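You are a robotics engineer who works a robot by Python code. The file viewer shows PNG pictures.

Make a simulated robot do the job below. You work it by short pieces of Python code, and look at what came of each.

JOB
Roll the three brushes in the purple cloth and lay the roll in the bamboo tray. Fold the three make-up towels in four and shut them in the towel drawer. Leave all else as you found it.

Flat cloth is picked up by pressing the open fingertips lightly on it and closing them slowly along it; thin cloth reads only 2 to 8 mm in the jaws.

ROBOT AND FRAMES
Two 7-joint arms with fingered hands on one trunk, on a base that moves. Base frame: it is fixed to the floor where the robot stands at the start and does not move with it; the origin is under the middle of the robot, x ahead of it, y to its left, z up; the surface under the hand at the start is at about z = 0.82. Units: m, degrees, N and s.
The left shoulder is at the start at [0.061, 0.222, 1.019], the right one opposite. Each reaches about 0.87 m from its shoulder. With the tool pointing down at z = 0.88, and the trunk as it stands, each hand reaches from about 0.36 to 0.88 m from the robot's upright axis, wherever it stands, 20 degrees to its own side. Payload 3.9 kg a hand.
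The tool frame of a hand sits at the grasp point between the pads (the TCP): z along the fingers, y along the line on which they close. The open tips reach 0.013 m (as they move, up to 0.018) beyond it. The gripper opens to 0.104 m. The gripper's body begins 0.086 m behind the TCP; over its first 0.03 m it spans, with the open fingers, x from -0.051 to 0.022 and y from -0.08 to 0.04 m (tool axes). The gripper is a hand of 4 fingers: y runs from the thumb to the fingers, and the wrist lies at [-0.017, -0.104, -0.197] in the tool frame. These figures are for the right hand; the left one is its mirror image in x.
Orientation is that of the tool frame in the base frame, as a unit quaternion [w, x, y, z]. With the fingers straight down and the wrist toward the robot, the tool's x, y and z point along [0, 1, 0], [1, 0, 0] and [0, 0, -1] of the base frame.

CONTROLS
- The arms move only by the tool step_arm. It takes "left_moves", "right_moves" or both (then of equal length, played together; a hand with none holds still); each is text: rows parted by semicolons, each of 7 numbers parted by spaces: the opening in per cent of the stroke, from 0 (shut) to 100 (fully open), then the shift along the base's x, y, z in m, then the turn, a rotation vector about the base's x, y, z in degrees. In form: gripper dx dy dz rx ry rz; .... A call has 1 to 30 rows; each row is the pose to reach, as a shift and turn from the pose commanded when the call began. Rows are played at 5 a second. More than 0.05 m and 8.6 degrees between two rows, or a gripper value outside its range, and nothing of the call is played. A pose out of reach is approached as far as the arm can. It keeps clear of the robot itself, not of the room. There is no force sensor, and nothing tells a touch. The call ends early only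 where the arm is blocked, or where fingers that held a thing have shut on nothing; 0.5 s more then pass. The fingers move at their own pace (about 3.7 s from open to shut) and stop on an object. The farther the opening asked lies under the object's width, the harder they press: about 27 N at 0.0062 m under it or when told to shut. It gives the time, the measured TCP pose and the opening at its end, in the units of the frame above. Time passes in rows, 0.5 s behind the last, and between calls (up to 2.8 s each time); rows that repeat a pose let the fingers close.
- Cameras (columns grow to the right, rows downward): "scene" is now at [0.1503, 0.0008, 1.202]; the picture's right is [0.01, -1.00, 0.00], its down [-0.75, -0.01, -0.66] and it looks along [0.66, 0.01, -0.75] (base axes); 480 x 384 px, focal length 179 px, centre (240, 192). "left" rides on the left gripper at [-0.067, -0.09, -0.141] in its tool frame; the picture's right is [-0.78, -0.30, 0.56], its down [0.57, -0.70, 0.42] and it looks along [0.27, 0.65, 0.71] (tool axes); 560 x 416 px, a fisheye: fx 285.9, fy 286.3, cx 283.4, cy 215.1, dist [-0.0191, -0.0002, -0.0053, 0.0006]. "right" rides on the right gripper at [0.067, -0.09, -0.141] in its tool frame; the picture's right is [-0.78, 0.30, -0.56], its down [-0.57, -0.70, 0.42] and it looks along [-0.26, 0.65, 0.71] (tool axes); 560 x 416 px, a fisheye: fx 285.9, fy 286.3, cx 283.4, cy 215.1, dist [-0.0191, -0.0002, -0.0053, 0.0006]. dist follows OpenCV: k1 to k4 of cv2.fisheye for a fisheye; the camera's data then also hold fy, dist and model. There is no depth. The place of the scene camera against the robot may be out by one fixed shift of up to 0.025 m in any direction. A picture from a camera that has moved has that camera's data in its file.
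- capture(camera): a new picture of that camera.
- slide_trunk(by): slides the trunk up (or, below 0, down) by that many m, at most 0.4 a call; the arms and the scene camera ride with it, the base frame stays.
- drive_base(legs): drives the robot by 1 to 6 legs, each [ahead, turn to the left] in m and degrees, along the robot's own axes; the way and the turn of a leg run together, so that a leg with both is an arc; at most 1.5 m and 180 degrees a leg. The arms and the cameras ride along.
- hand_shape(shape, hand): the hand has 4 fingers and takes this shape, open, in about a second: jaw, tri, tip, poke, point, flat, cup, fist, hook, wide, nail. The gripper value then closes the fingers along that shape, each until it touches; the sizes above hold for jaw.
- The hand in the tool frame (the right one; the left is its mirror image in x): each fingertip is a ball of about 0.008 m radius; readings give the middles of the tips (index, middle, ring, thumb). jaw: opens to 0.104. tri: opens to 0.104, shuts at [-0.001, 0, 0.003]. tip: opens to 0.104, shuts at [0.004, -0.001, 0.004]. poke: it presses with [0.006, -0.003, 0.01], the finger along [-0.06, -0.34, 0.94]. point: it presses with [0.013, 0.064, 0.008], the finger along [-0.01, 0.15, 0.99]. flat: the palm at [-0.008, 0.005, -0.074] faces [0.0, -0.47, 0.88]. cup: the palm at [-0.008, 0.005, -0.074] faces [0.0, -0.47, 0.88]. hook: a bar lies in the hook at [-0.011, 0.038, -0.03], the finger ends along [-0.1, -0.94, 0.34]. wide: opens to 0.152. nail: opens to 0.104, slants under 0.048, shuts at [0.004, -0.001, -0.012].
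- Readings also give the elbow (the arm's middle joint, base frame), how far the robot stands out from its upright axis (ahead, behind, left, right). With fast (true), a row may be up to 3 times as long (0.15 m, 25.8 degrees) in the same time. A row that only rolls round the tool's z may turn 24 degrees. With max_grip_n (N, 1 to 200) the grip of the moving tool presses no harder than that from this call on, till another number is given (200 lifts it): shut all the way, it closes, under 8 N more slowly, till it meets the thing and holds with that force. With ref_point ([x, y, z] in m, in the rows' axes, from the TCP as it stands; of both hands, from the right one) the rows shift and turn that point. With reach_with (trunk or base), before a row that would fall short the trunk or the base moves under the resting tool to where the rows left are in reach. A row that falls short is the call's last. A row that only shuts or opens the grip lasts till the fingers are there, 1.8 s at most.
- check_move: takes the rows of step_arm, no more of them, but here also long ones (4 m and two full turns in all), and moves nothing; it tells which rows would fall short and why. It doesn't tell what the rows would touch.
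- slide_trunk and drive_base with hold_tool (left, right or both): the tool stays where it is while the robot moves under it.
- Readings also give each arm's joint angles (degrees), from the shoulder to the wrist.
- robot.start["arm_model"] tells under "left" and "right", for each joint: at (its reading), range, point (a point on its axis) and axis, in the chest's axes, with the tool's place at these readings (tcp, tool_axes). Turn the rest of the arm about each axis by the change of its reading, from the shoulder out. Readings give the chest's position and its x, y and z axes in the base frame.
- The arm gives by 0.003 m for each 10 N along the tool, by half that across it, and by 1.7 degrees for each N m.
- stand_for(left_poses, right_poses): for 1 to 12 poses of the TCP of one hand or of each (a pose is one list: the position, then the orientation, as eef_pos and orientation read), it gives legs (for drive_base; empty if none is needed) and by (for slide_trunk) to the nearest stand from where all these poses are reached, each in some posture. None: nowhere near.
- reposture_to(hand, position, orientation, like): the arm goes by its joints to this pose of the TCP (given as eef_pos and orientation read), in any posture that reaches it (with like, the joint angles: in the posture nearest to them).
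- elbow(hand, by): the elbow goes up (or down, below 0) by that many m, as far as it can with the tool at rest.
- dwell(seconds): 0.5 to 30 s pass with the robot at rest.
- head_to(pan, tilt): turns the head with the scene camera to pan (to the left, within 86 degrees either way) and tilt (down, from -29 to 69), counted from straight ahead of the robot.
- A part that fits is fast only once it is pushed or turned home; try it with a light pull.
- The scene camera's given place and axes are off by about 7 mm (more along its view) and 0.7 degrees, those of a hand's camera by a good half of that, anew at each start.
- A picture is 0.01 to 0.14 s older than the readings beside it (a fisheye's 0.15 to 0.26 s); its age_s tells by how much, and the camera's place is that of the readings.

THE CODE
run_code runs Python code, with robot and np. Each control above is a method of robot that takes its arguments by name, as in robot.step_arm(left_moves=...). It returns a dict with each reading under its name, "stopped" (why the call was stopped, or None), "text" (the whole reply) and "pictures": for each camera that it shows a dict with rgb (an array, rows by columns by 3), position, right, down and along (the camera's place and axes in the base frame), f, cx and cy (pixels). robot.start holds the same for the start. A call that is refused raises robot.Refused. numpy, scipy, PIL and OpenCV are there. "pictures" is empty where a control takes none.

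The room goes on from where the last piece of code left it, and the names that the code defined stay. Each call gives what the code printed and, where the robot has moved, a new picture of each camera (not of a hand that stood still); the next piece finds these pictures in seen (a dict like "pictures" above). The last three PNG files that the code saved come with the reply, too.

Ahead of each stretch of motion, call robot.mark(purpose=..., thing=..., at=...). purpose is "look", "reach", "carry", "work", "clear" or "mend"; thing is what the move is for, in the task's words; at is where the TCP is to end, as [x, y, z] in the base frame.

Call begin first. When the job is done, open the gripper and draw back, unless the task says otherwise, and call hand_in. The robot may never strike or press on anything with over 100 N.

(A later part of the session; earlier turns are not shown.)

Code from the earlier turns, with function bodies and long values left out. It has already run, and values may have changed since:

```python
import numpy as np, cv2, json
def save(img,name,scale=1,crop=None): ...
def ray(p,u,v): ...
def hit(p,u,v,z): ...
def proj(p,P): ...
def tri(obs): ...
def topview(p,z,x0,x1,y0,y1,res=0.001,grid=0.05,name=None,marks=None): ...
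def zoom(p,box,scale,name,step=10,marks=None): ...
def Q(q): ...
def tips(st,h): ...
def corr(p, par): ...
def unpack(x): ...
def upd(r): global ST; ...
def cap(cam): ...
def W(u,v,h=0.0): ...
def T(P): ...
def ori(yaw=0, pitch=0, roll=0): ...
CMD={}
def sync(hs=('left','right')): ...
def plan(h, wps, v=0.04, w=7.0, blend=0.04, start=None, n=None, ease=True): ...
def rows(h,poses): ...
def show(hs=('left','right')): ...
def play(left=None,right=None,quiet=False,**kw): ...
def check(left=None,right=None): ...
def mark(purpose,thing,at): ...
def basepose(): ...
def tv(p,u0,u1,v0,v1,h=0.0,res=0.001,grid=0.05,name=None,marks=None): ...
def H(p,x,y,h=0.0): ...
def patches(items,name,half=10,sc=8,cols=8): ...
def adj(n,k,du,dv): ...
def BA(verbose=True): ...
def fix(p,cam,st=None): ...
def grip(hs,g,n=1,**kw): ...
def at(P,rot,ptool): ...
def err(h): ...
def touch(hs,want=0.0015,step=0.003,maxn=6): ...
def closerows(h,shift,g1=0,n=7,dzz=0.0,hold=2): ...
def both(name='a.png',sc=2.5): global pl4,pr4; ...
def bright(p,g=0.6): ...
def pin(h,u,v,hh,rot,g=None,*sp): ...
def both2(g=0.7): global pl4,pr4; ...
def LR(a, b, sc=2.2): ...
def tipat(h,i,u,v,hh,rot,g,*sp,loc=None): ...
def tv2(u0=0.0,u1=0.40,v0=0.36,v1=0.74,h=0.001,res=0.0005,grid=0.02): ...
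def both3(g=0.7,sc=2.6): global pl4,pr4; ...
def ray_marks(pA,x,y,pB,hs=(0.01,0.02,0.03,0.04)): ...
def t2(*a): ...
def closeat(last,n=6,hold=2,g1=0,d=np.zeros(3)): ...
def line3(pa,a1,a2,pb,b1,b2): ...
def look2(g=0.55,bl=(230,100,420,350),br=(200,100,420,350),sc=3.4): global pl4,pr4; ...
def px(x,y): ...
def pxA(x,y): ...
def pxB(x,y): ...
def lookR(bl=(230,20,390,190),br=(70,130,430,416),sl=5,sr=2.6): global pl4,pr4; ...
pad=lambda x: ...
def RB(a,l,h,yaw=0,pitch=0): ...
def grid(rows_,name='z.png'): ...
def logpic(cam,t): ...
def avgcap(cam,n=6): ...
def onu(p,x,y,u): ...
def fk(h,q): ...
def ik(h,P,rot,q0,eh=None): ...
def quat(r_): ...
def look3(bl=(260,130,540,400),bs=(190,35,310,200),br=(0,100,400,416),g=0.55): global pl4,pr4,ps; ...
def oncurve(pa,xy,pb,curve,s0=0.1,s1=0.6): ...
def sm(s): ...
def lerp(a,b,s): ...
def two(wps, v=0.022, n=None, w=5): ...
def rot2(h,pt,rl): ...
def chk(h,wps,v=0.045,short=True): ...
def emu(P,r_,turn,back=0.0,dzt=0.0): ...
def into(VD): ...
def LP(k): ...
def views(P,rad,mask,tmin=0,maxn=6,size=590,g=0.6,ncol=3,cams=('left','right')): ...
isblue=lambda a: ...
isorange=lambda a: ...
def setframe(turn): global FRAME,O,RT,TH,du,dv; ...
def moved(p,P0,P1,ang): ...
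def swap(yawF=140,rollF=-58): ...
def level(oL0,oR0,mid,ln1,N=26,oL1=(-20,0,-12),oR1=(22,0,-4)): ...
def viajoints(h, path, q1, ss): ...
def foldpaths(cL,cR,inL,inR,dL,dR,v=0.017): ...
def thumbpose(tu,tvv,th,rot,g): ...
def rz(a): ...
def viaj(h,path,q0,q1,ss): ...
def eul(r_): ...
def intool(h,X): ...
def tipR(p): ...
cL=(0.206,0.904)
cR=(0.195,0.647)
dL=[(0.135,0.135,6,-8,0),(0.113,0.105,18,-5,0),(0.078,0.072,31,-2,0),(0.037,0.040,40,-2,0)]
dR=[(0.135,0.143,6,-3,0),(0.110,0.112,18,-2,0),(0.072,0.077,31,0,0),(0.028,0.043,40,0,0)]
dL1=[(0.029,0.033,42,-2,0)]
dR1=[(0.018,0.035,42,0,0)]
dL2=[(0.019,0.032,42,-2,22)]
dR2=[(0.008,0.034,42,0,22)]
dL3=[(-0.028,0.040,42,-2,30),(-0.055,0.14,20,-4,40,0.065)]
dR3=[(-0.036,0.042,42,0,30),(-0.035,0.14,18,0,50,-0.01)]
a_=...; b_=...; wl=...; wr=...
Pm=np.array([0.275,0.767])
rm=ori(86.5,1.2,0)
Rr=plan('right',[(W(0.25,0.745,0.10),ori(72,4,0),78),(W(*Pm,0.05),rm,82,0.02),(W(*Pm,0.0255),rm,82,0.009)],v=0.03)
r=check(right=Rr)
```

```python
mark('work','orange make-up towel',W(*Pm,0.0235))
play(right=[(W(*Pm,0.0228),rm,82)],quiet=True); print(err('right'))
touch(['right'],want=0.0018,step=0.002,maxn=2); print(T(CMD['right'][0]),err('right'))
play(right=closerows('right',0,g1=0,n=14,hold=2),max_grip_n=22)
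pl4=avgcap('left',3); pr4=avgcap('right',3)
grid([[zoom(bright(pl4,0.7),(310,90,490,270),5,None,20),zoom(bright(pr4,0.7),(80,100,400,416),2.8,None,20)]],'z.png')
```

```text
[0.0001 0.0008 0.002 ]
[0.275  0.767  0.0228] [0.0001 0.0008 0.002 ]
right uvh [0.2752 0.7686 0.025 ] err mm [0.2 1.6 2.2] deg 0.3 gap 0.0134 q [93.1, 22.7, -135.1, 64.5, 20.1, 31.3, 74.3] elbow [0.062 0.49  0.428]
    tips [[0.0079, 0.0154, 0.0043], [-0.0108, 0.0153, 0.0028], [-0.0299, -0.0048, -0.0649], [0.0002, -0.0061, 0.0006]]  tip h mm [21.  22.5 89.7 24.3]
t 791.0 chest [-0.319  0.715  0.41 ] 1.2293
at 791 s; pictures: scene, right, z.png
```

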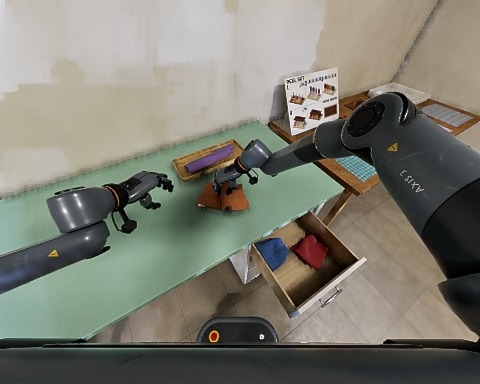

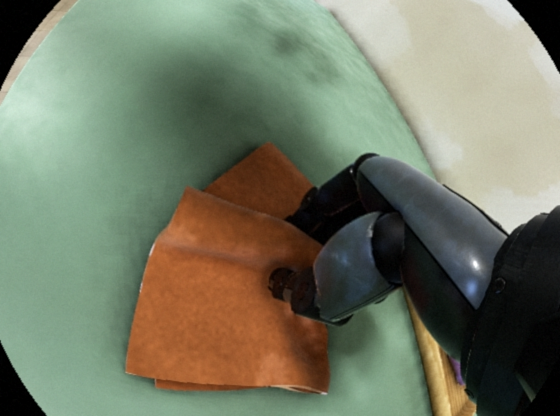

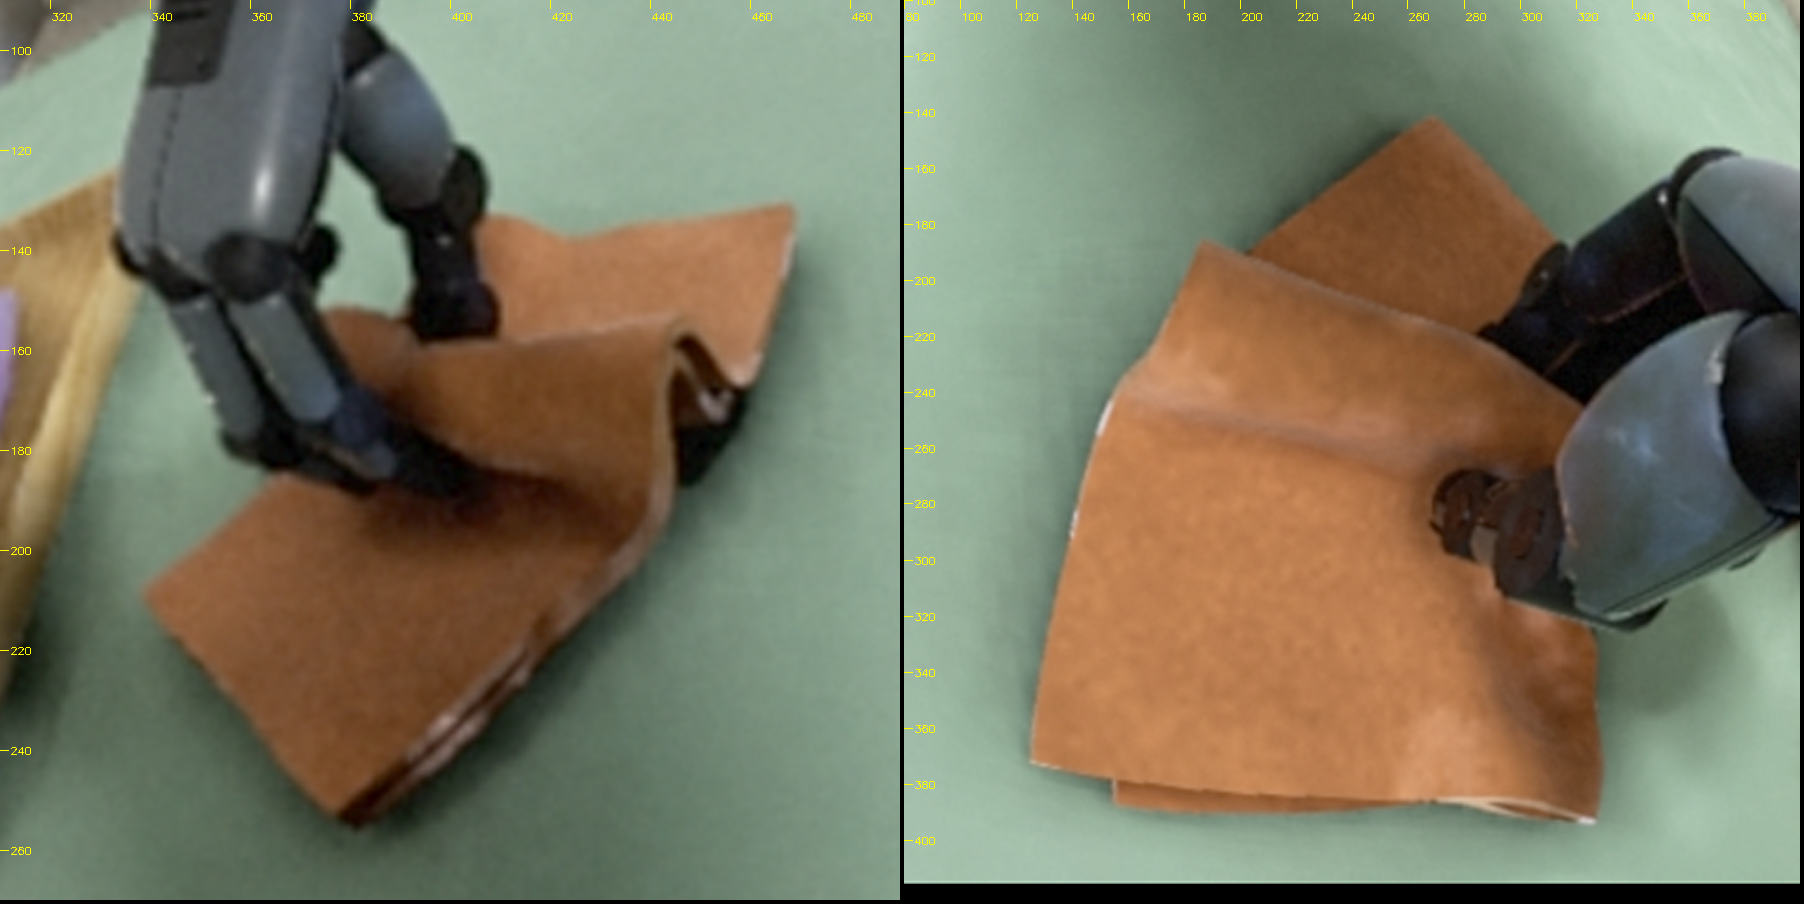

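```python
ps=avgcap('scene',6)
ims=[tv(bright(p,0.8),0.14,0.38,0.64,0.90,h=h_,res=0.00043,grid=0.02) for p,h_ in ((pl4,0.01),(ps,0.01),(pr4,0.01))]
grid([ims],'z.png')
print('ridge free end',t2((pl4,445.5,153.5),(pr4,186,186)))
for n_,xy in [('Lfree',(378,253)),('Lfold',(339,210)),('Rfree',(468.5,131.5)),('Rfold',(408,133))]: print(n_,H(pl4,*xy,0.01).round(3))
for n_,xy in [('Lfree',(269,142)),('Rfree',(125,372)),('Rfree2',(155,386)),('Rfold',(326,393))]: print(n_,H(pr4,*xy,0.01).round(3))
```

```text
ridge free end (array([0.1918, 0.759 , 0.0529]), array([[ -5.5,   0. ],
       [-12.9,   0.8]]))
Lfree [0.224 0.877 0.01 ]
Lfold [0.338 0.85  0.01 ]
Rfree [0.21  0.673 0.01 ]
Rfold [0.318 0.686 0.01 ]
Lfree [0.232 0.888 0.01 ]
Rfree [0.214 0.676 0.01 ]
Rfree2 [0.231 0.676 0.01 ]
Rfold [0.34  0.707 0.01 ]
at 791 s; pictures: z.png
```

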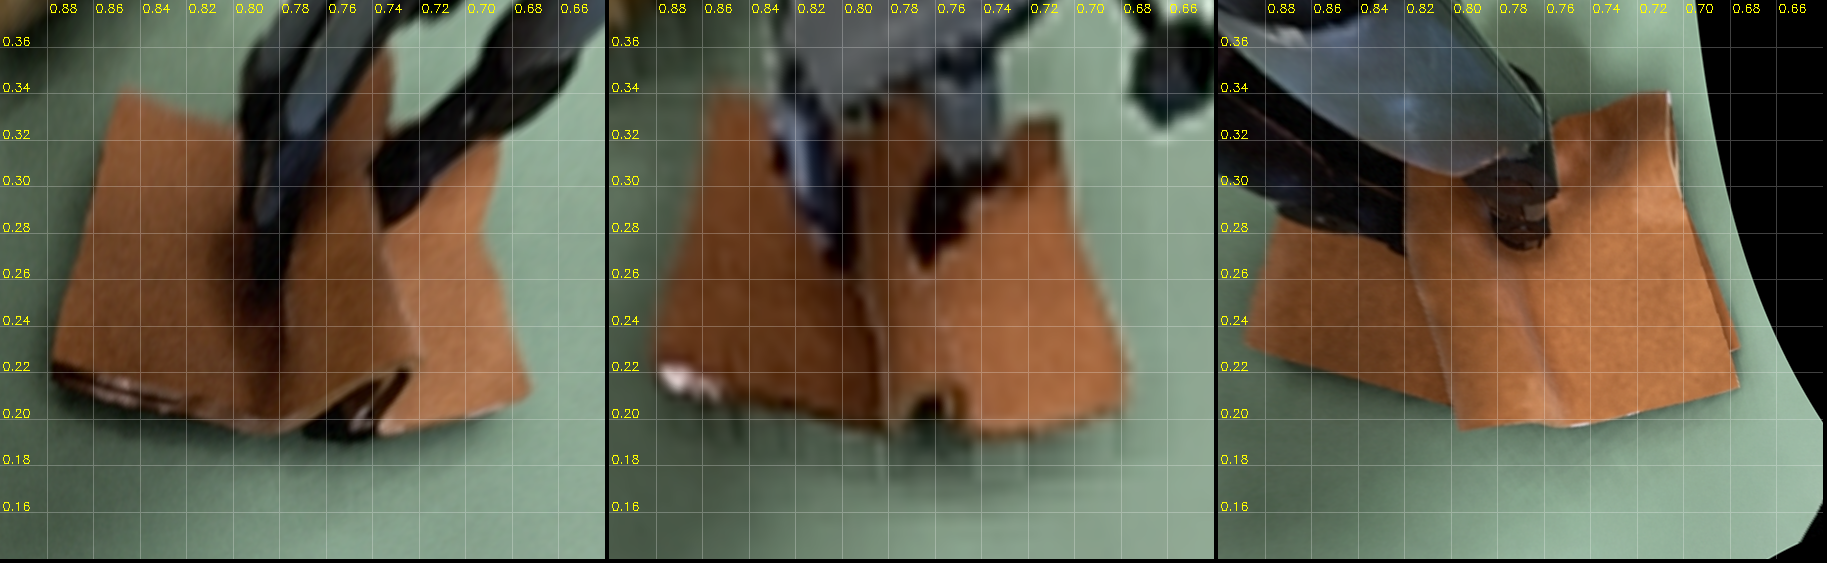

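```python
p=T(CMD['right'][0])
mark('carry','orange make-up towel',W(p[0]-0.01,p[1],0.165))
Rr=plan('right',[(W(p[0],p[1],0.06),None,0,0.01),(W(p[0]-0.01,p[1],0.165),None,0,0.02)])
play(right=Rr)
look3(bl=(240,0,520,240),bs=(185,130,275,220),br=(100,130,440,416))
```

```text
right uvh [0.2655 0.7679 0.1647] err mm [ 0.5  0.9 -0.3] deg 0.3 gap 0.0124 q [110.0, 34.0, -133.1, 78.9, 10.7, 34.6, 88.1] elbow [0.043 0.463 0.53 ]
    tips [[0.0079, 0.0154, 0.0043], [-0.0107, 0.0141, 0.0036], [-0.0299, -0.0048, -0.0649], [0.0002, -0.0061, 0.0006]]  tip h mm [160.7 161.3 229.4 164. ]
t 793.5 chest [-0.319  0.715  0.411] 1.2303
at 795 s; pictures: scene, right, z.png
```

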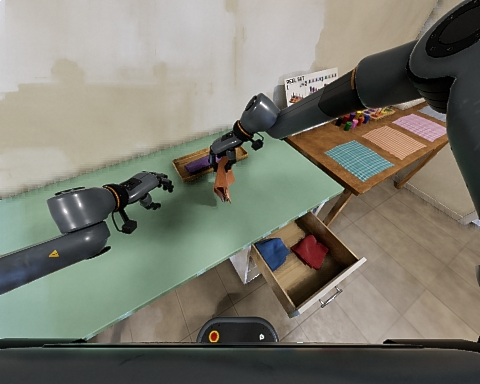

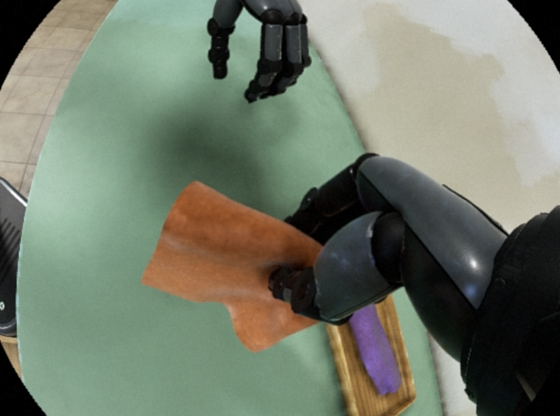

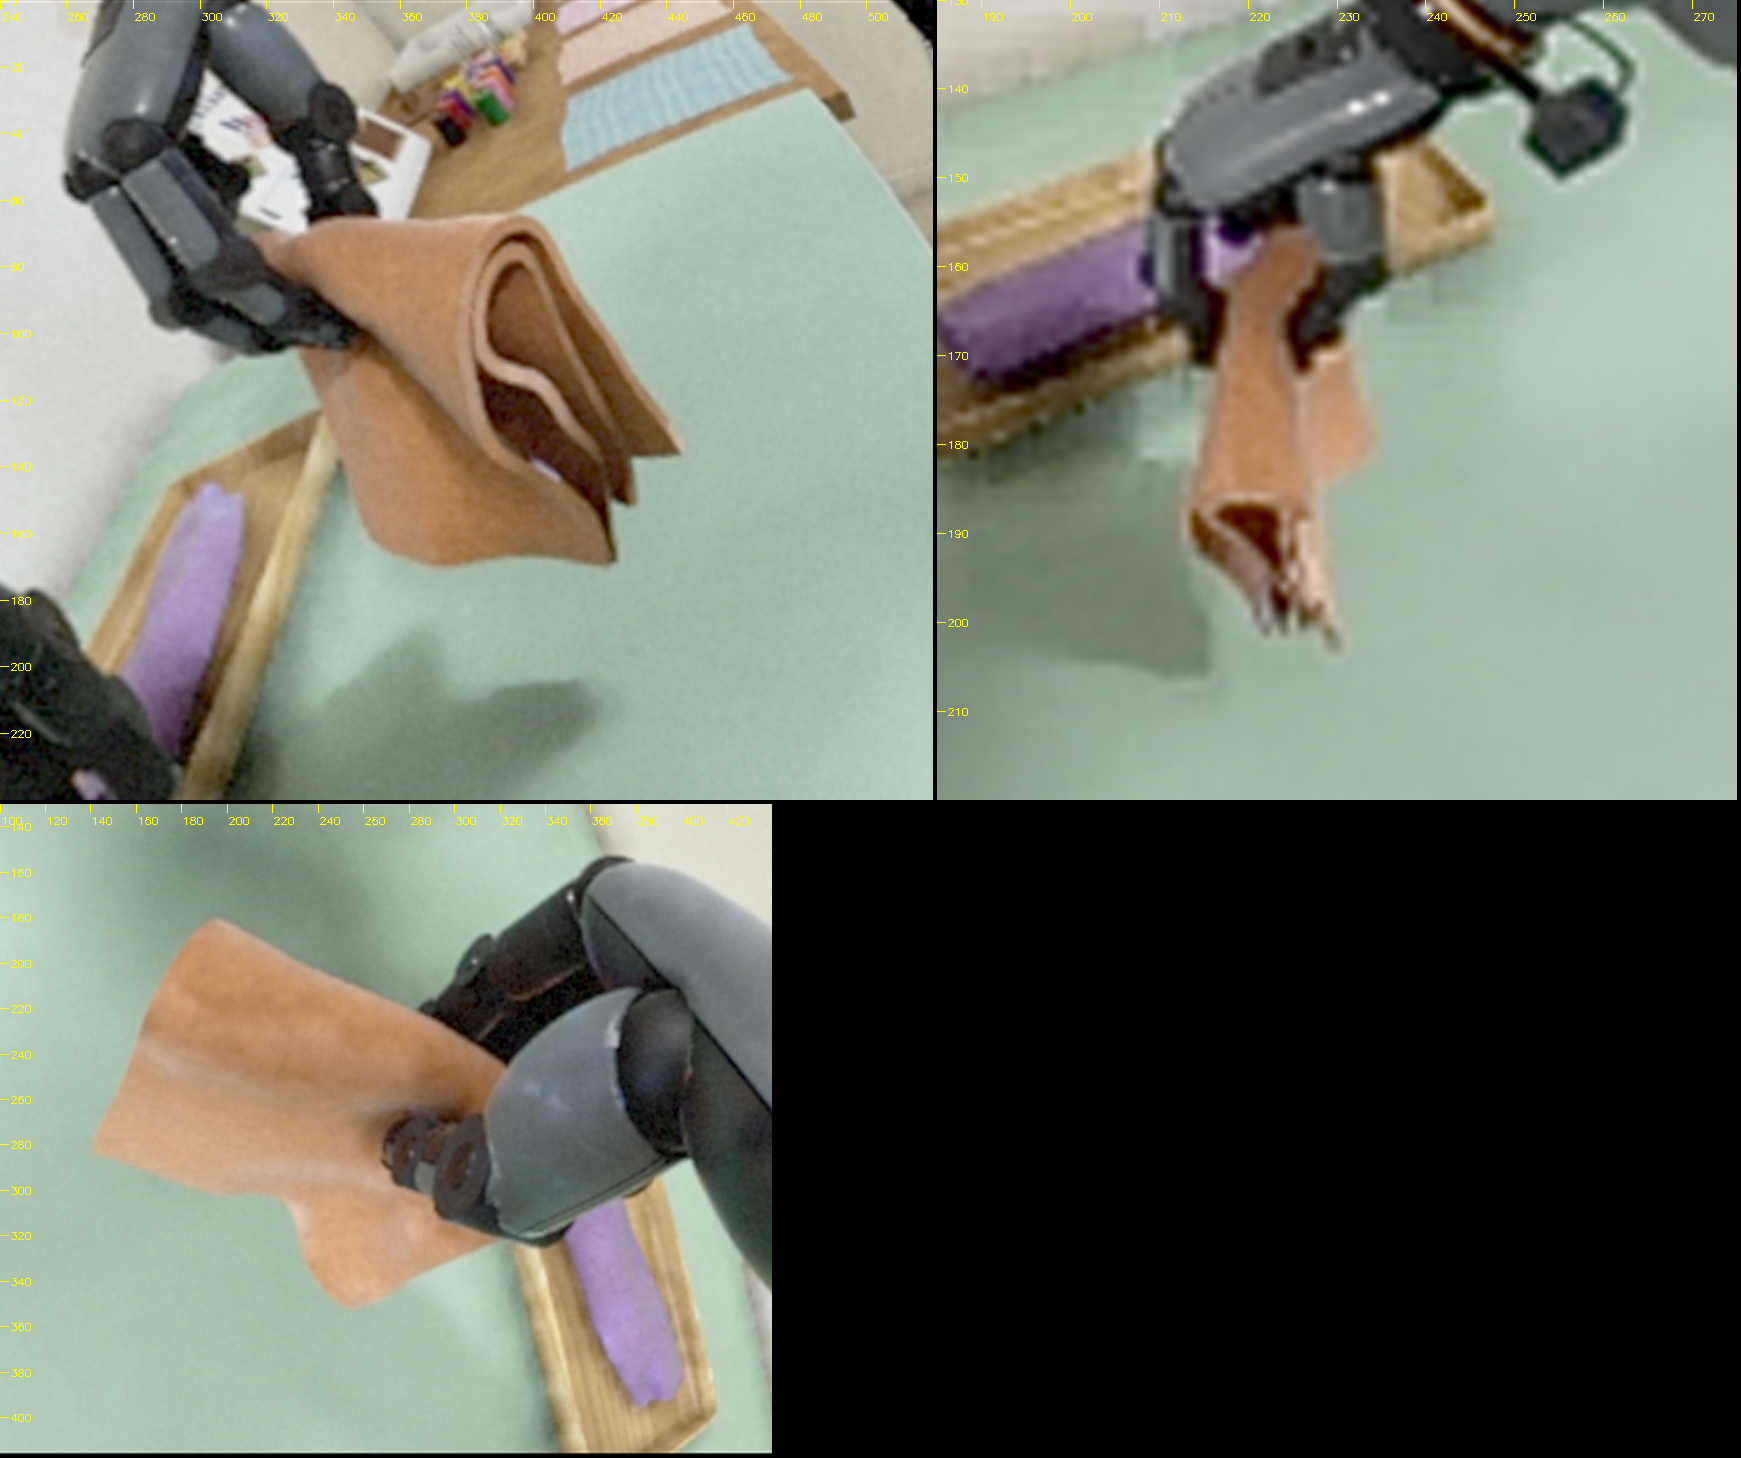

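```python
for n_,o in [('finger outer',((pl4,423,169),(ps,222,201))),('thumb outer',((pl4,444,136),(ps,229.5,203),(pr4,141,283))),('thumb inner',((pl4,430,150),(ps,226,200))),('thumb fold',((ps,234,180),(pr4,255,351)))]:
    X,e=t2(*o); print(n_,X,intool('right',X),np.abs(e).max())
for s in (0.30,0.32,0.34,0.36):
    X=T(np.array(pl4['position'])+ray(pl4,354,163)*s); print(s,intool('right',X),np.round(proj(ps,W(*X))))
setframe(0)
VD=0.325
w=[(W(0.02,VD+0.09,0.16),ori(22,2,0),0),(W(-0.135,VD+0.005,0.12),ori(4,0,0),0),(W(-0.172,VD,-0.02),ori(0,-3,0),0),(W(-0.185,VD,-0.125),ori(0,-6,0),0,0.025)]
Rr=plan('right',w,v=0.035)
drag=[(W(-0.182,VD,-0.155),ori(0,-8,0),0),(W(-0.125,VD,-0.16),ori(0,-8,0),0),(W(-0.09,VD,-0.185),ori(0,-8,0),0),(W(-0.058,VD,-0.222),ori(0,-10,0),0)]
R2=plan('right',drag,start=Rr[-1],v=0.013)
r=check(right=Rr+R2)
if 'every row' in r['text']:
    mark('carry','orange make-up towel',W(-0.058,VD,-0.222))
    play(right=Rr)
    a=cap('right'); b=cap('scene')
    grid([[zoom(bright(a,0.45),(60,120,400,416),3,None,20),zoom(bright(b,0.45),(255,235,335,320),10,None,5)]],'z.png')
```

```text
finger outer [0.2094 0.7784 0.0456] [0.0566 0.0046 0.1192] 0.6
thumb outer [0.1894 0.7469 0.0648] [ 0.0746 -0.0277  0.0993] 2.4
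thumb inner [0.2024 0.7622 0.0602] [ 0.0626 -0.0117  0.1043] 1.2
thumb fold [0.3165 0.7395 0.0492] [-0.0527 -0.0276  0.1149] 2.2
0.3 [0.025  0.055  0.0683] [209. 185.]
0.32 [0.0086 0.0489 0.078 ] [211. 183.]
0.34 [-0.0078  0.0427  0.0876] [214. 182.]
0.36 [-0.0243  0.0366  0.0972] [216. 181.]
check: every row is in reach
right fingertips at the last pose, as now bent (base frame): [[0.396, 0.161, 0.59], [0.391, 0.142, 0.592], [0.381, 0.125, 0.661], [0.374, 0.157, 0.598]]
right uvh [-0.1838  0.3254 -0.1251] err mm [ 1.2  0.4 -0.1] deg 0.4 gap 0.0101 q [-30.6, 44.5, -9.4, 105.5, -125.3, 38.2, 148.0] elbow [-0.571  0.383  0.224]
    tips [[0.0087, 0.0148, 0.0048], [-0.0106, 0.0141, 0.0039], [-0.0299, -0.0048, -0.0649], [-0.002, -0.0068, 0.0005]]  tip h mm [-131.4 -130.5  -60.2 -124.9]
t 801.8 chest [-0.319  0.716  0.41 ] 1.2294
at 803 s; pictures: scene, right, z.png
```

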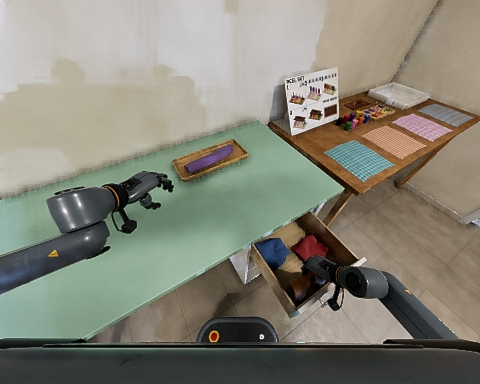

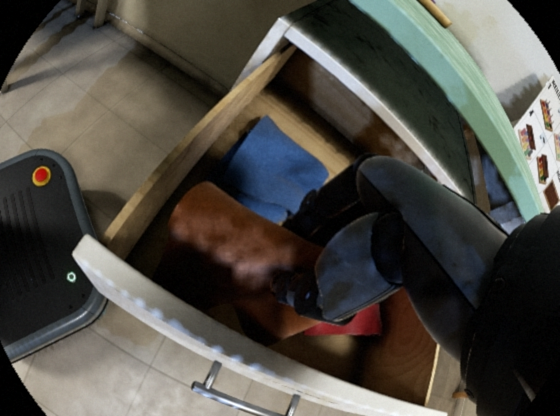

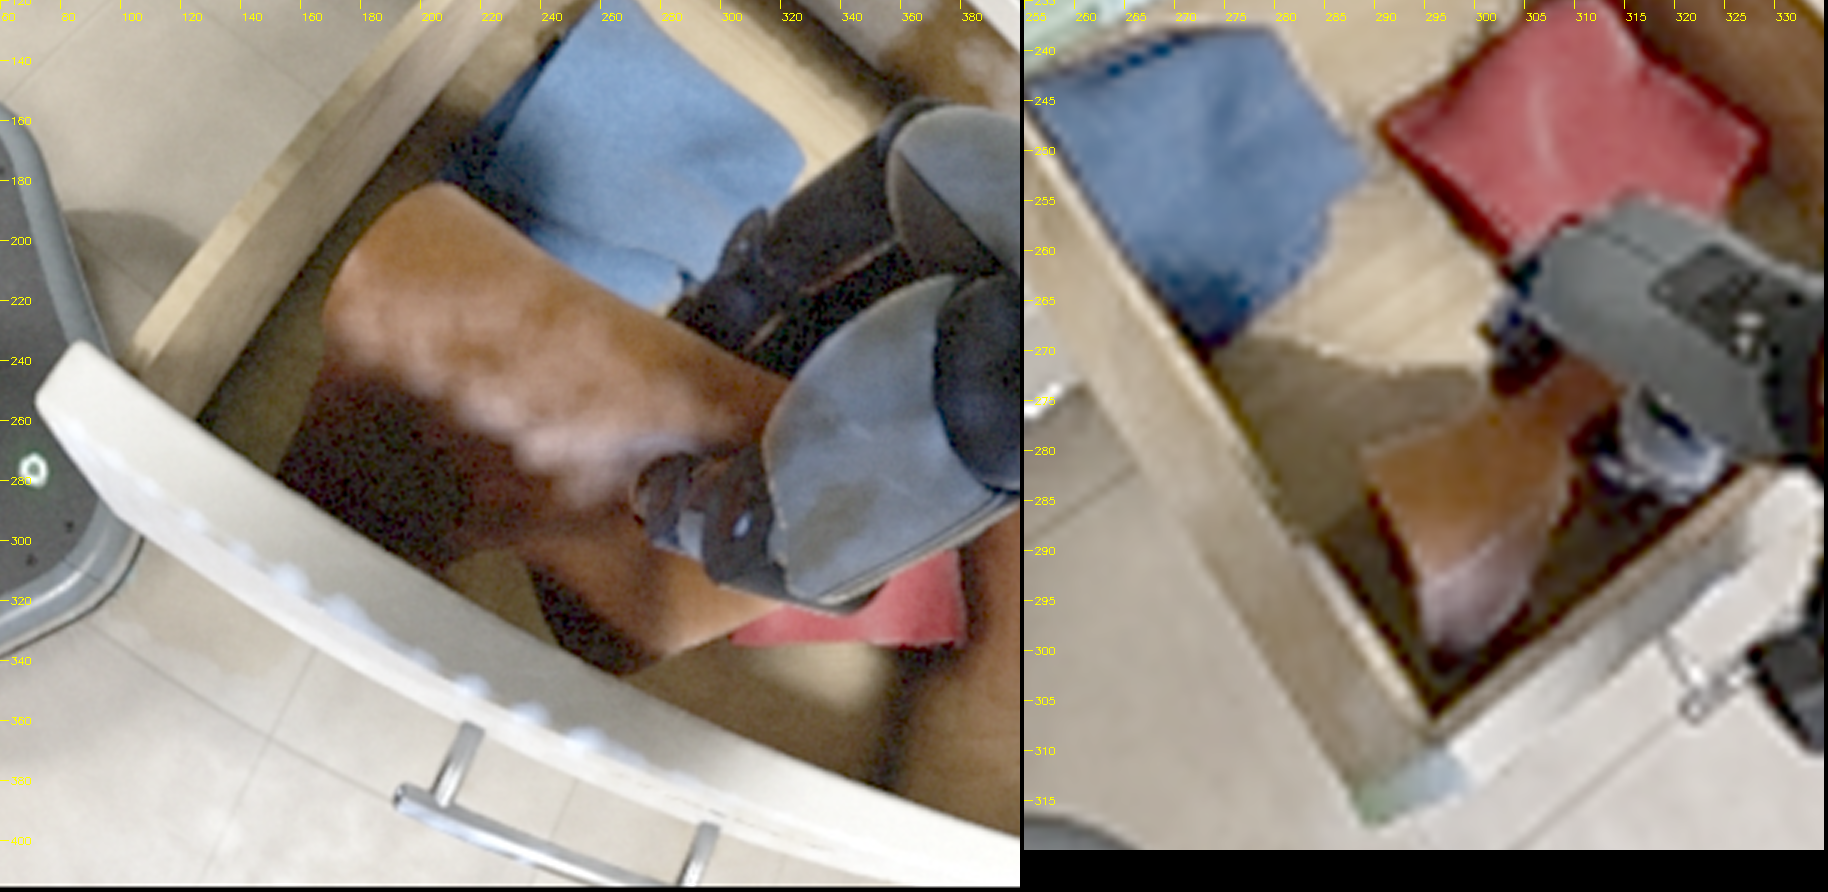

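```python
VD=0.33
drag=[(W(-0.182,VD,-0.162),ori(0,-8,0),0),(W(-0.13,VD,-0.166),ori(0,-8,0),0),(W(-0.097,VD,-0.188),ori(0,-8,0),0),(W(-0.068,VD,-0.222),ori(0,-10,0),0)]
R2=plan('right',drag,v=0.012)
play(right=R2)
a=avgcap('right',4); b=avgcap('scene',4)
grid([[zoom(bright(a,0.45),(60,120,400,416),3,None,20),zoom(bright(b,0.45),(255,235,335,320),10,None,5)]],'z.png')
tv(bright(a,0.45),-0.24,0.02,0.18,0.44,h=-0.255,res=0.0003,grid=0.02,name='z2.png')
```

```text
right uvh [-0.0676  0.3299 -0.2215] err mm [ 0.4 -0.1  0.5] deg 0.1 gap 0.0099 q [-5.0, 27.2, -18.8, 76.0, -138.6, 40.0, 149.4] elbow [-0.434  0.38   0.148]
    tips [[0.0079, 0.0129, 0.0041], [-0.0106, 0.0141, 0.0039], [-0.0299, -0.0048, -0.0649], [-0.0022, -0.0079, 0.0006]]  tip h mm [-227.8 -227.8 -156.7 -220.7]
t 806.3 chest [-0.319  0.716  0.411] 1.2297
at 806 s; pictures: scene, right, z.png, z2.png
```

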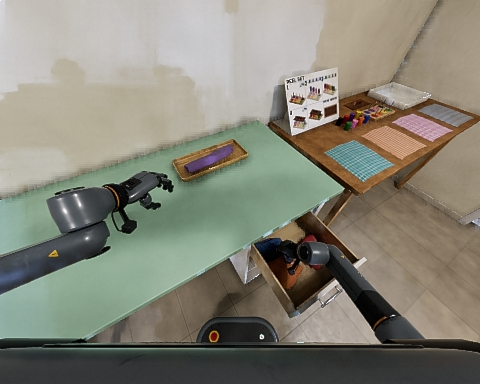

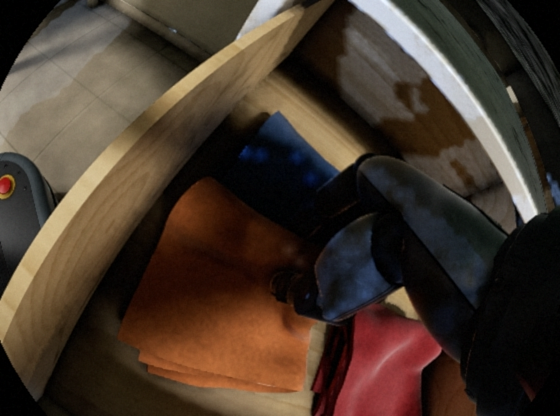

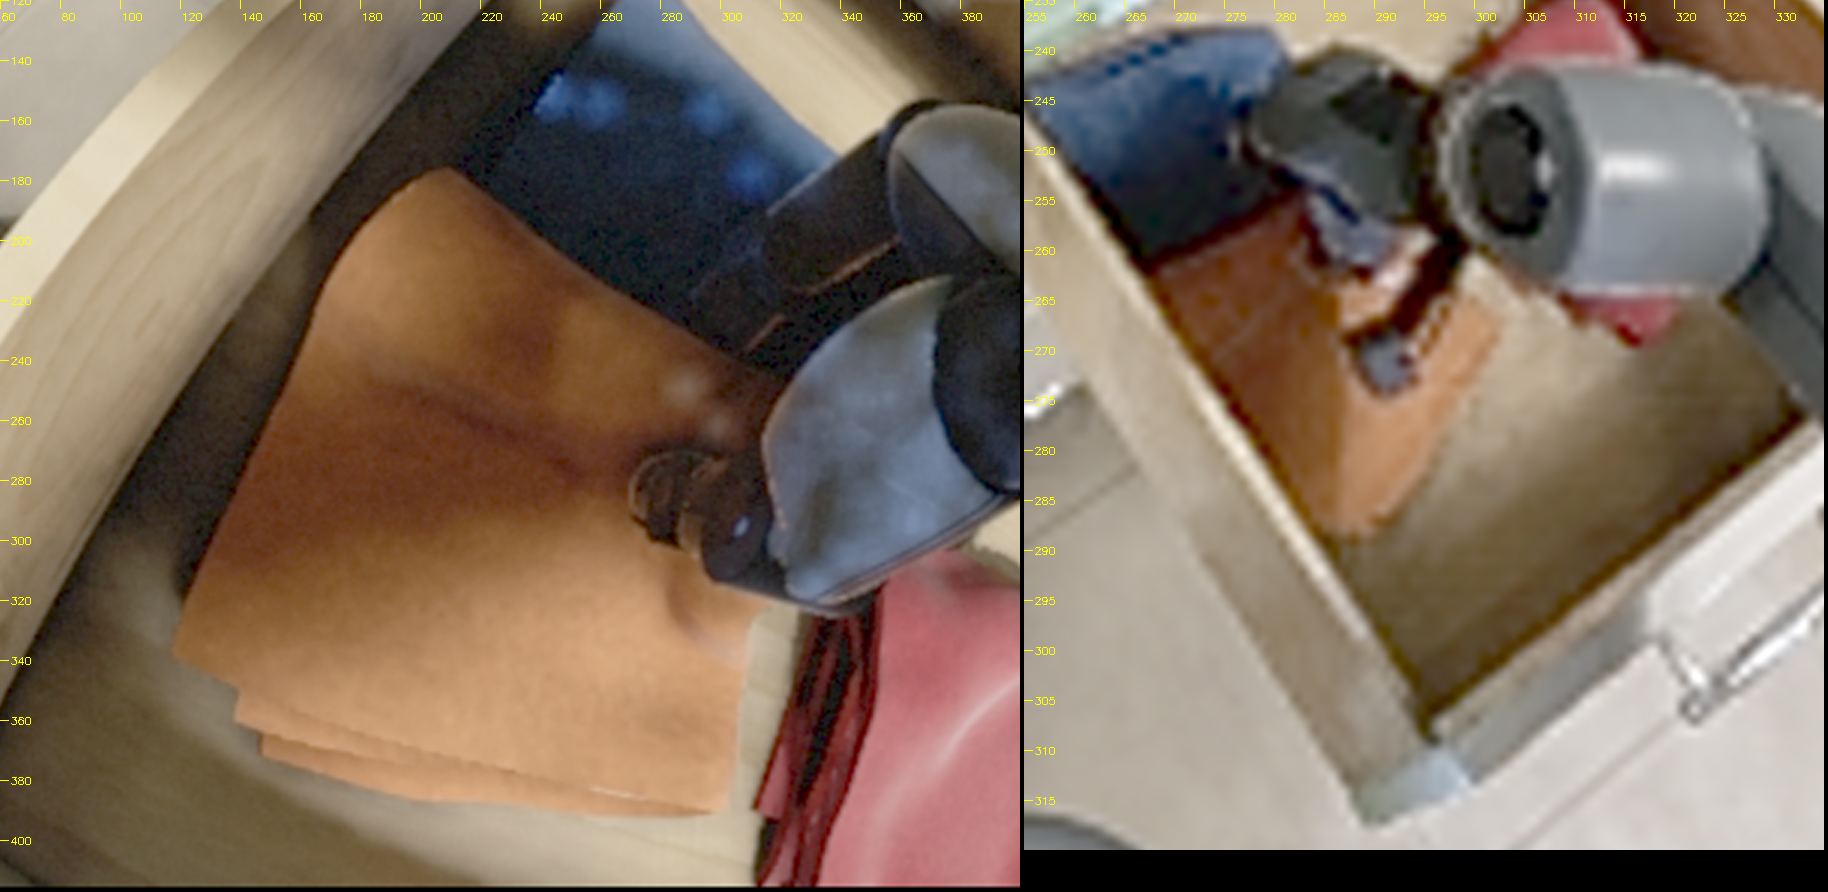

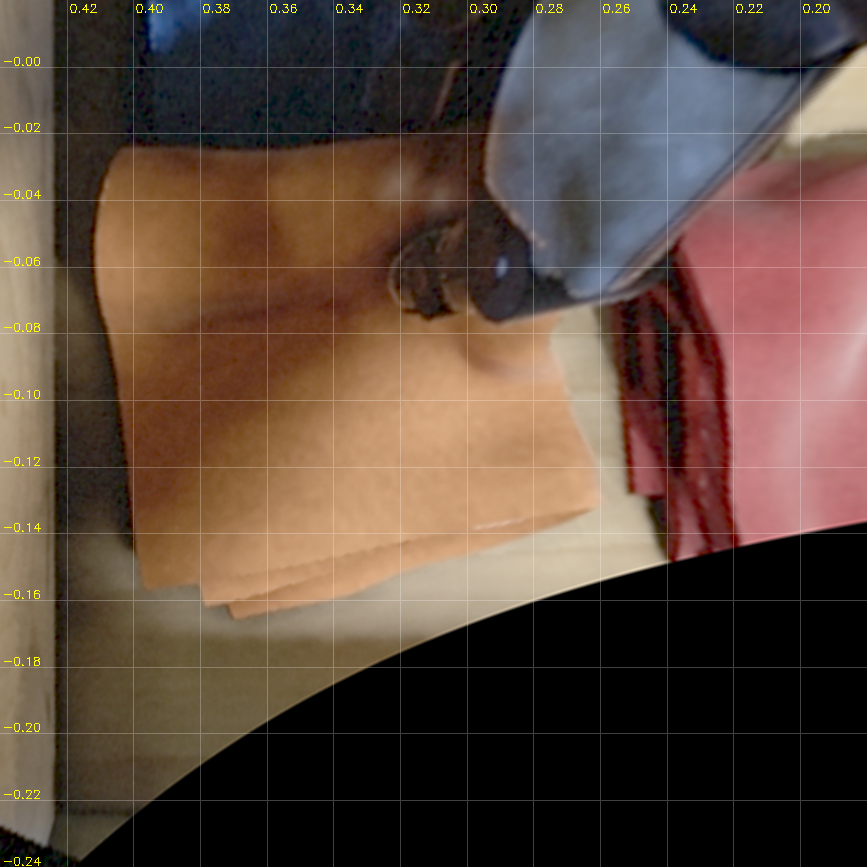

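```python
R1=plan('right',[(W(-0.060,VD,-0.226),ori(0,-10,0),0)],n=2)
R2=plan('right',[(W(-0.044,VD,-0.224),ori(0,-8,0),30)],start=R1[-1],n=5)
R3=plan('right',[(W(-0.036,VD,-0.18),ori(0,0,0),34,0.012),(W(-0.075,0.315,-0.13),ori(0,2,0),36),(W(-0.125,0.27,-0.075),ori(0,-2,0),40)],start=R2[-1],v=0.025)
check(right=R1+R2+R3)
mark('clear','orange make-up towel',R3[-1][0]); play(right=R1+R2+R3)
a=avgcap('right',6); b=avgcap('scene',6)
grid([[zoom(bright(a,0.5),(80,100,440,416),2.8,None,20),zoom(bright(b,0.5),(250,215,335,300),10,None,5)]],'z.png')
tv(bright(a,0.5),-0.24,0.10,0.08,0.44,h=-0.252,res=0.00035,grid=0.02,name='z2.png')
```

```text
check: every row is in reach
right fingertips at the last pose, as now bent (base frame): [[0.319, 0.118, 0.74], [0.317, 0.099, 0.739], [0.297, 0.083, 0.808], [0.297, 0.112, 0.743]]
right uvh [-0.1248  0.27   -0.075 ] err mm [0.2 0.  0. ] deg 0.3 gap 0.0393 q [-21.5, 45.7, -5.2, 102.9, -118.1, 44.2, 145.9] elbow [-0.539  0.352  0.214]
    tips [[0.0093, 0.0275, 0.0041], [-0.0112, 0.028, 0.003], [-0.0303, -0.0061, -0.0541], [0.0007, -0.0294, 0.0025]]  tip h mm [-80.  -79.  -20.9 -76.5]
t 810.5 chest [-0.319  0.716  0.41 ] 1.2289
at 811 s; pictures: scene, right, z.png, z2.png
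```

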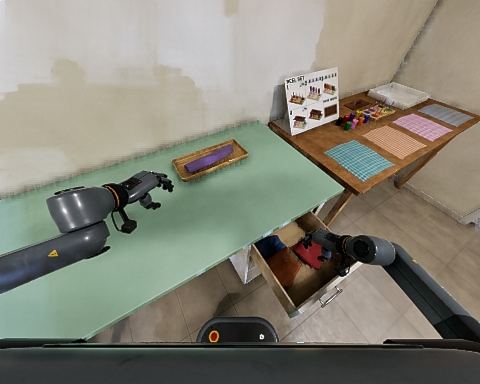

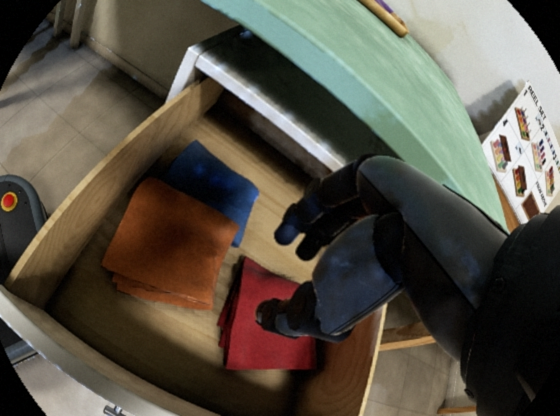

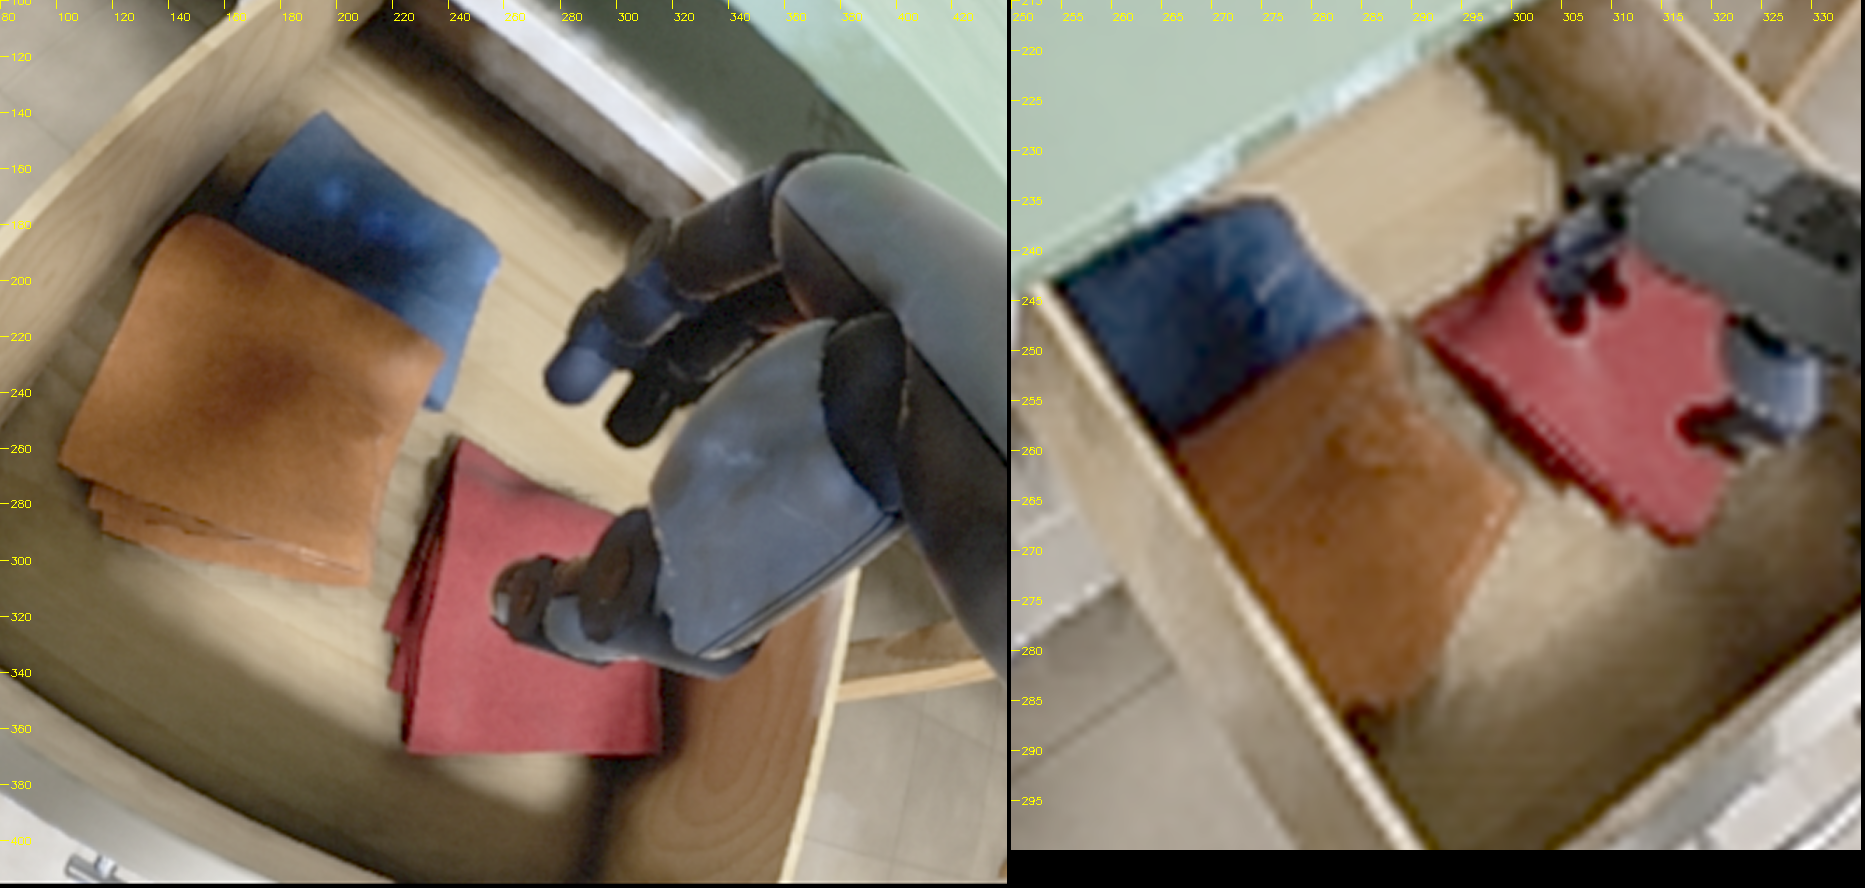

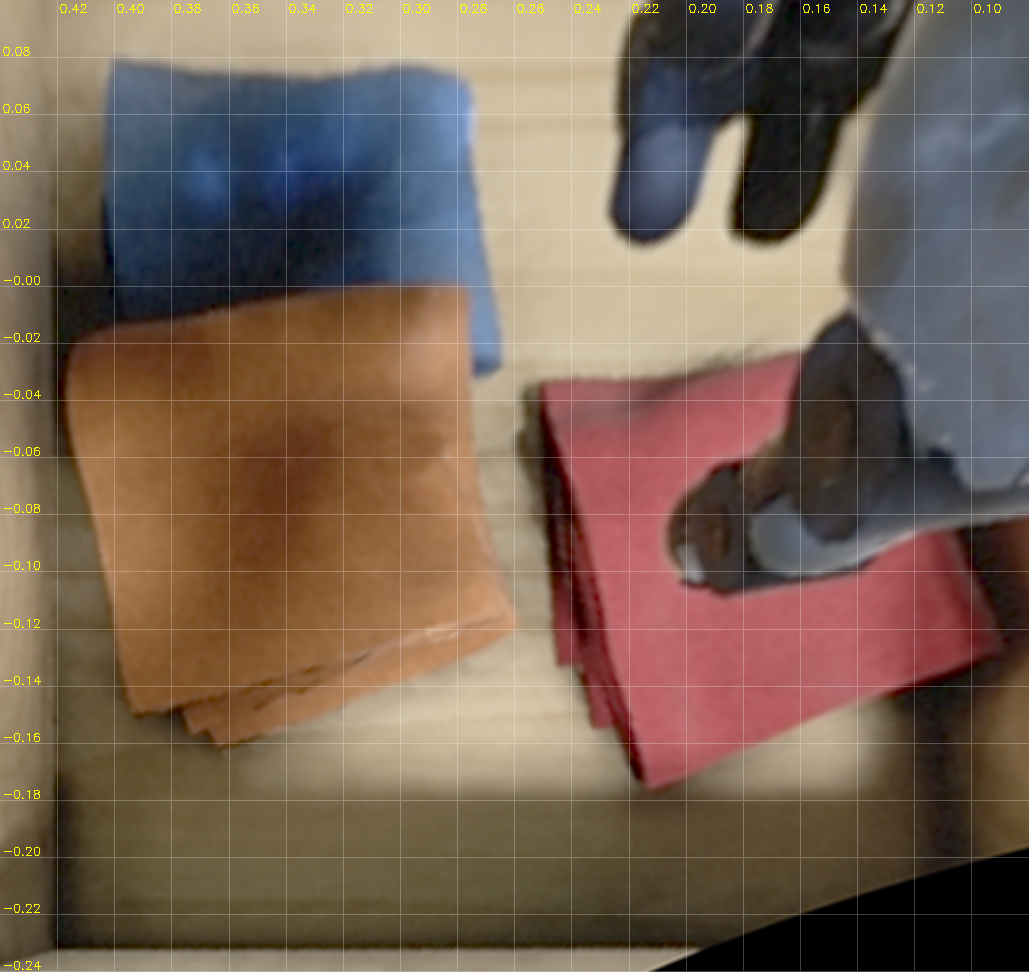

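```python
def isred(c): return (c[...,0]>1.6*c[...,1])&(c[...,0]>1.4*c[...,2])&(c[...,2]>0.75*c[...,1])
views(W(-0.09,0.19,-0.25),0.11,isred,tmin=540,maxn=6,size=620,g=0.5,ncol=3,cams=('right',))
```

```text
290 right 567.0 0.181 [-0.11  0.25 -0.08]
292 right 570.6 0.372 [-0.23  0.27  0.09]
626 right 806.3 0.28 [-0.13  0.4  -0.07]
366 right 658.9 0.265 [-0.11  0.39 -0.08]
386 right 666.7 0.387 [-0.2   0.39  0.06]
634 right 810.5 0.372 [-0.21  0.34  0.07]
at 811 s; pictures: z.png
```

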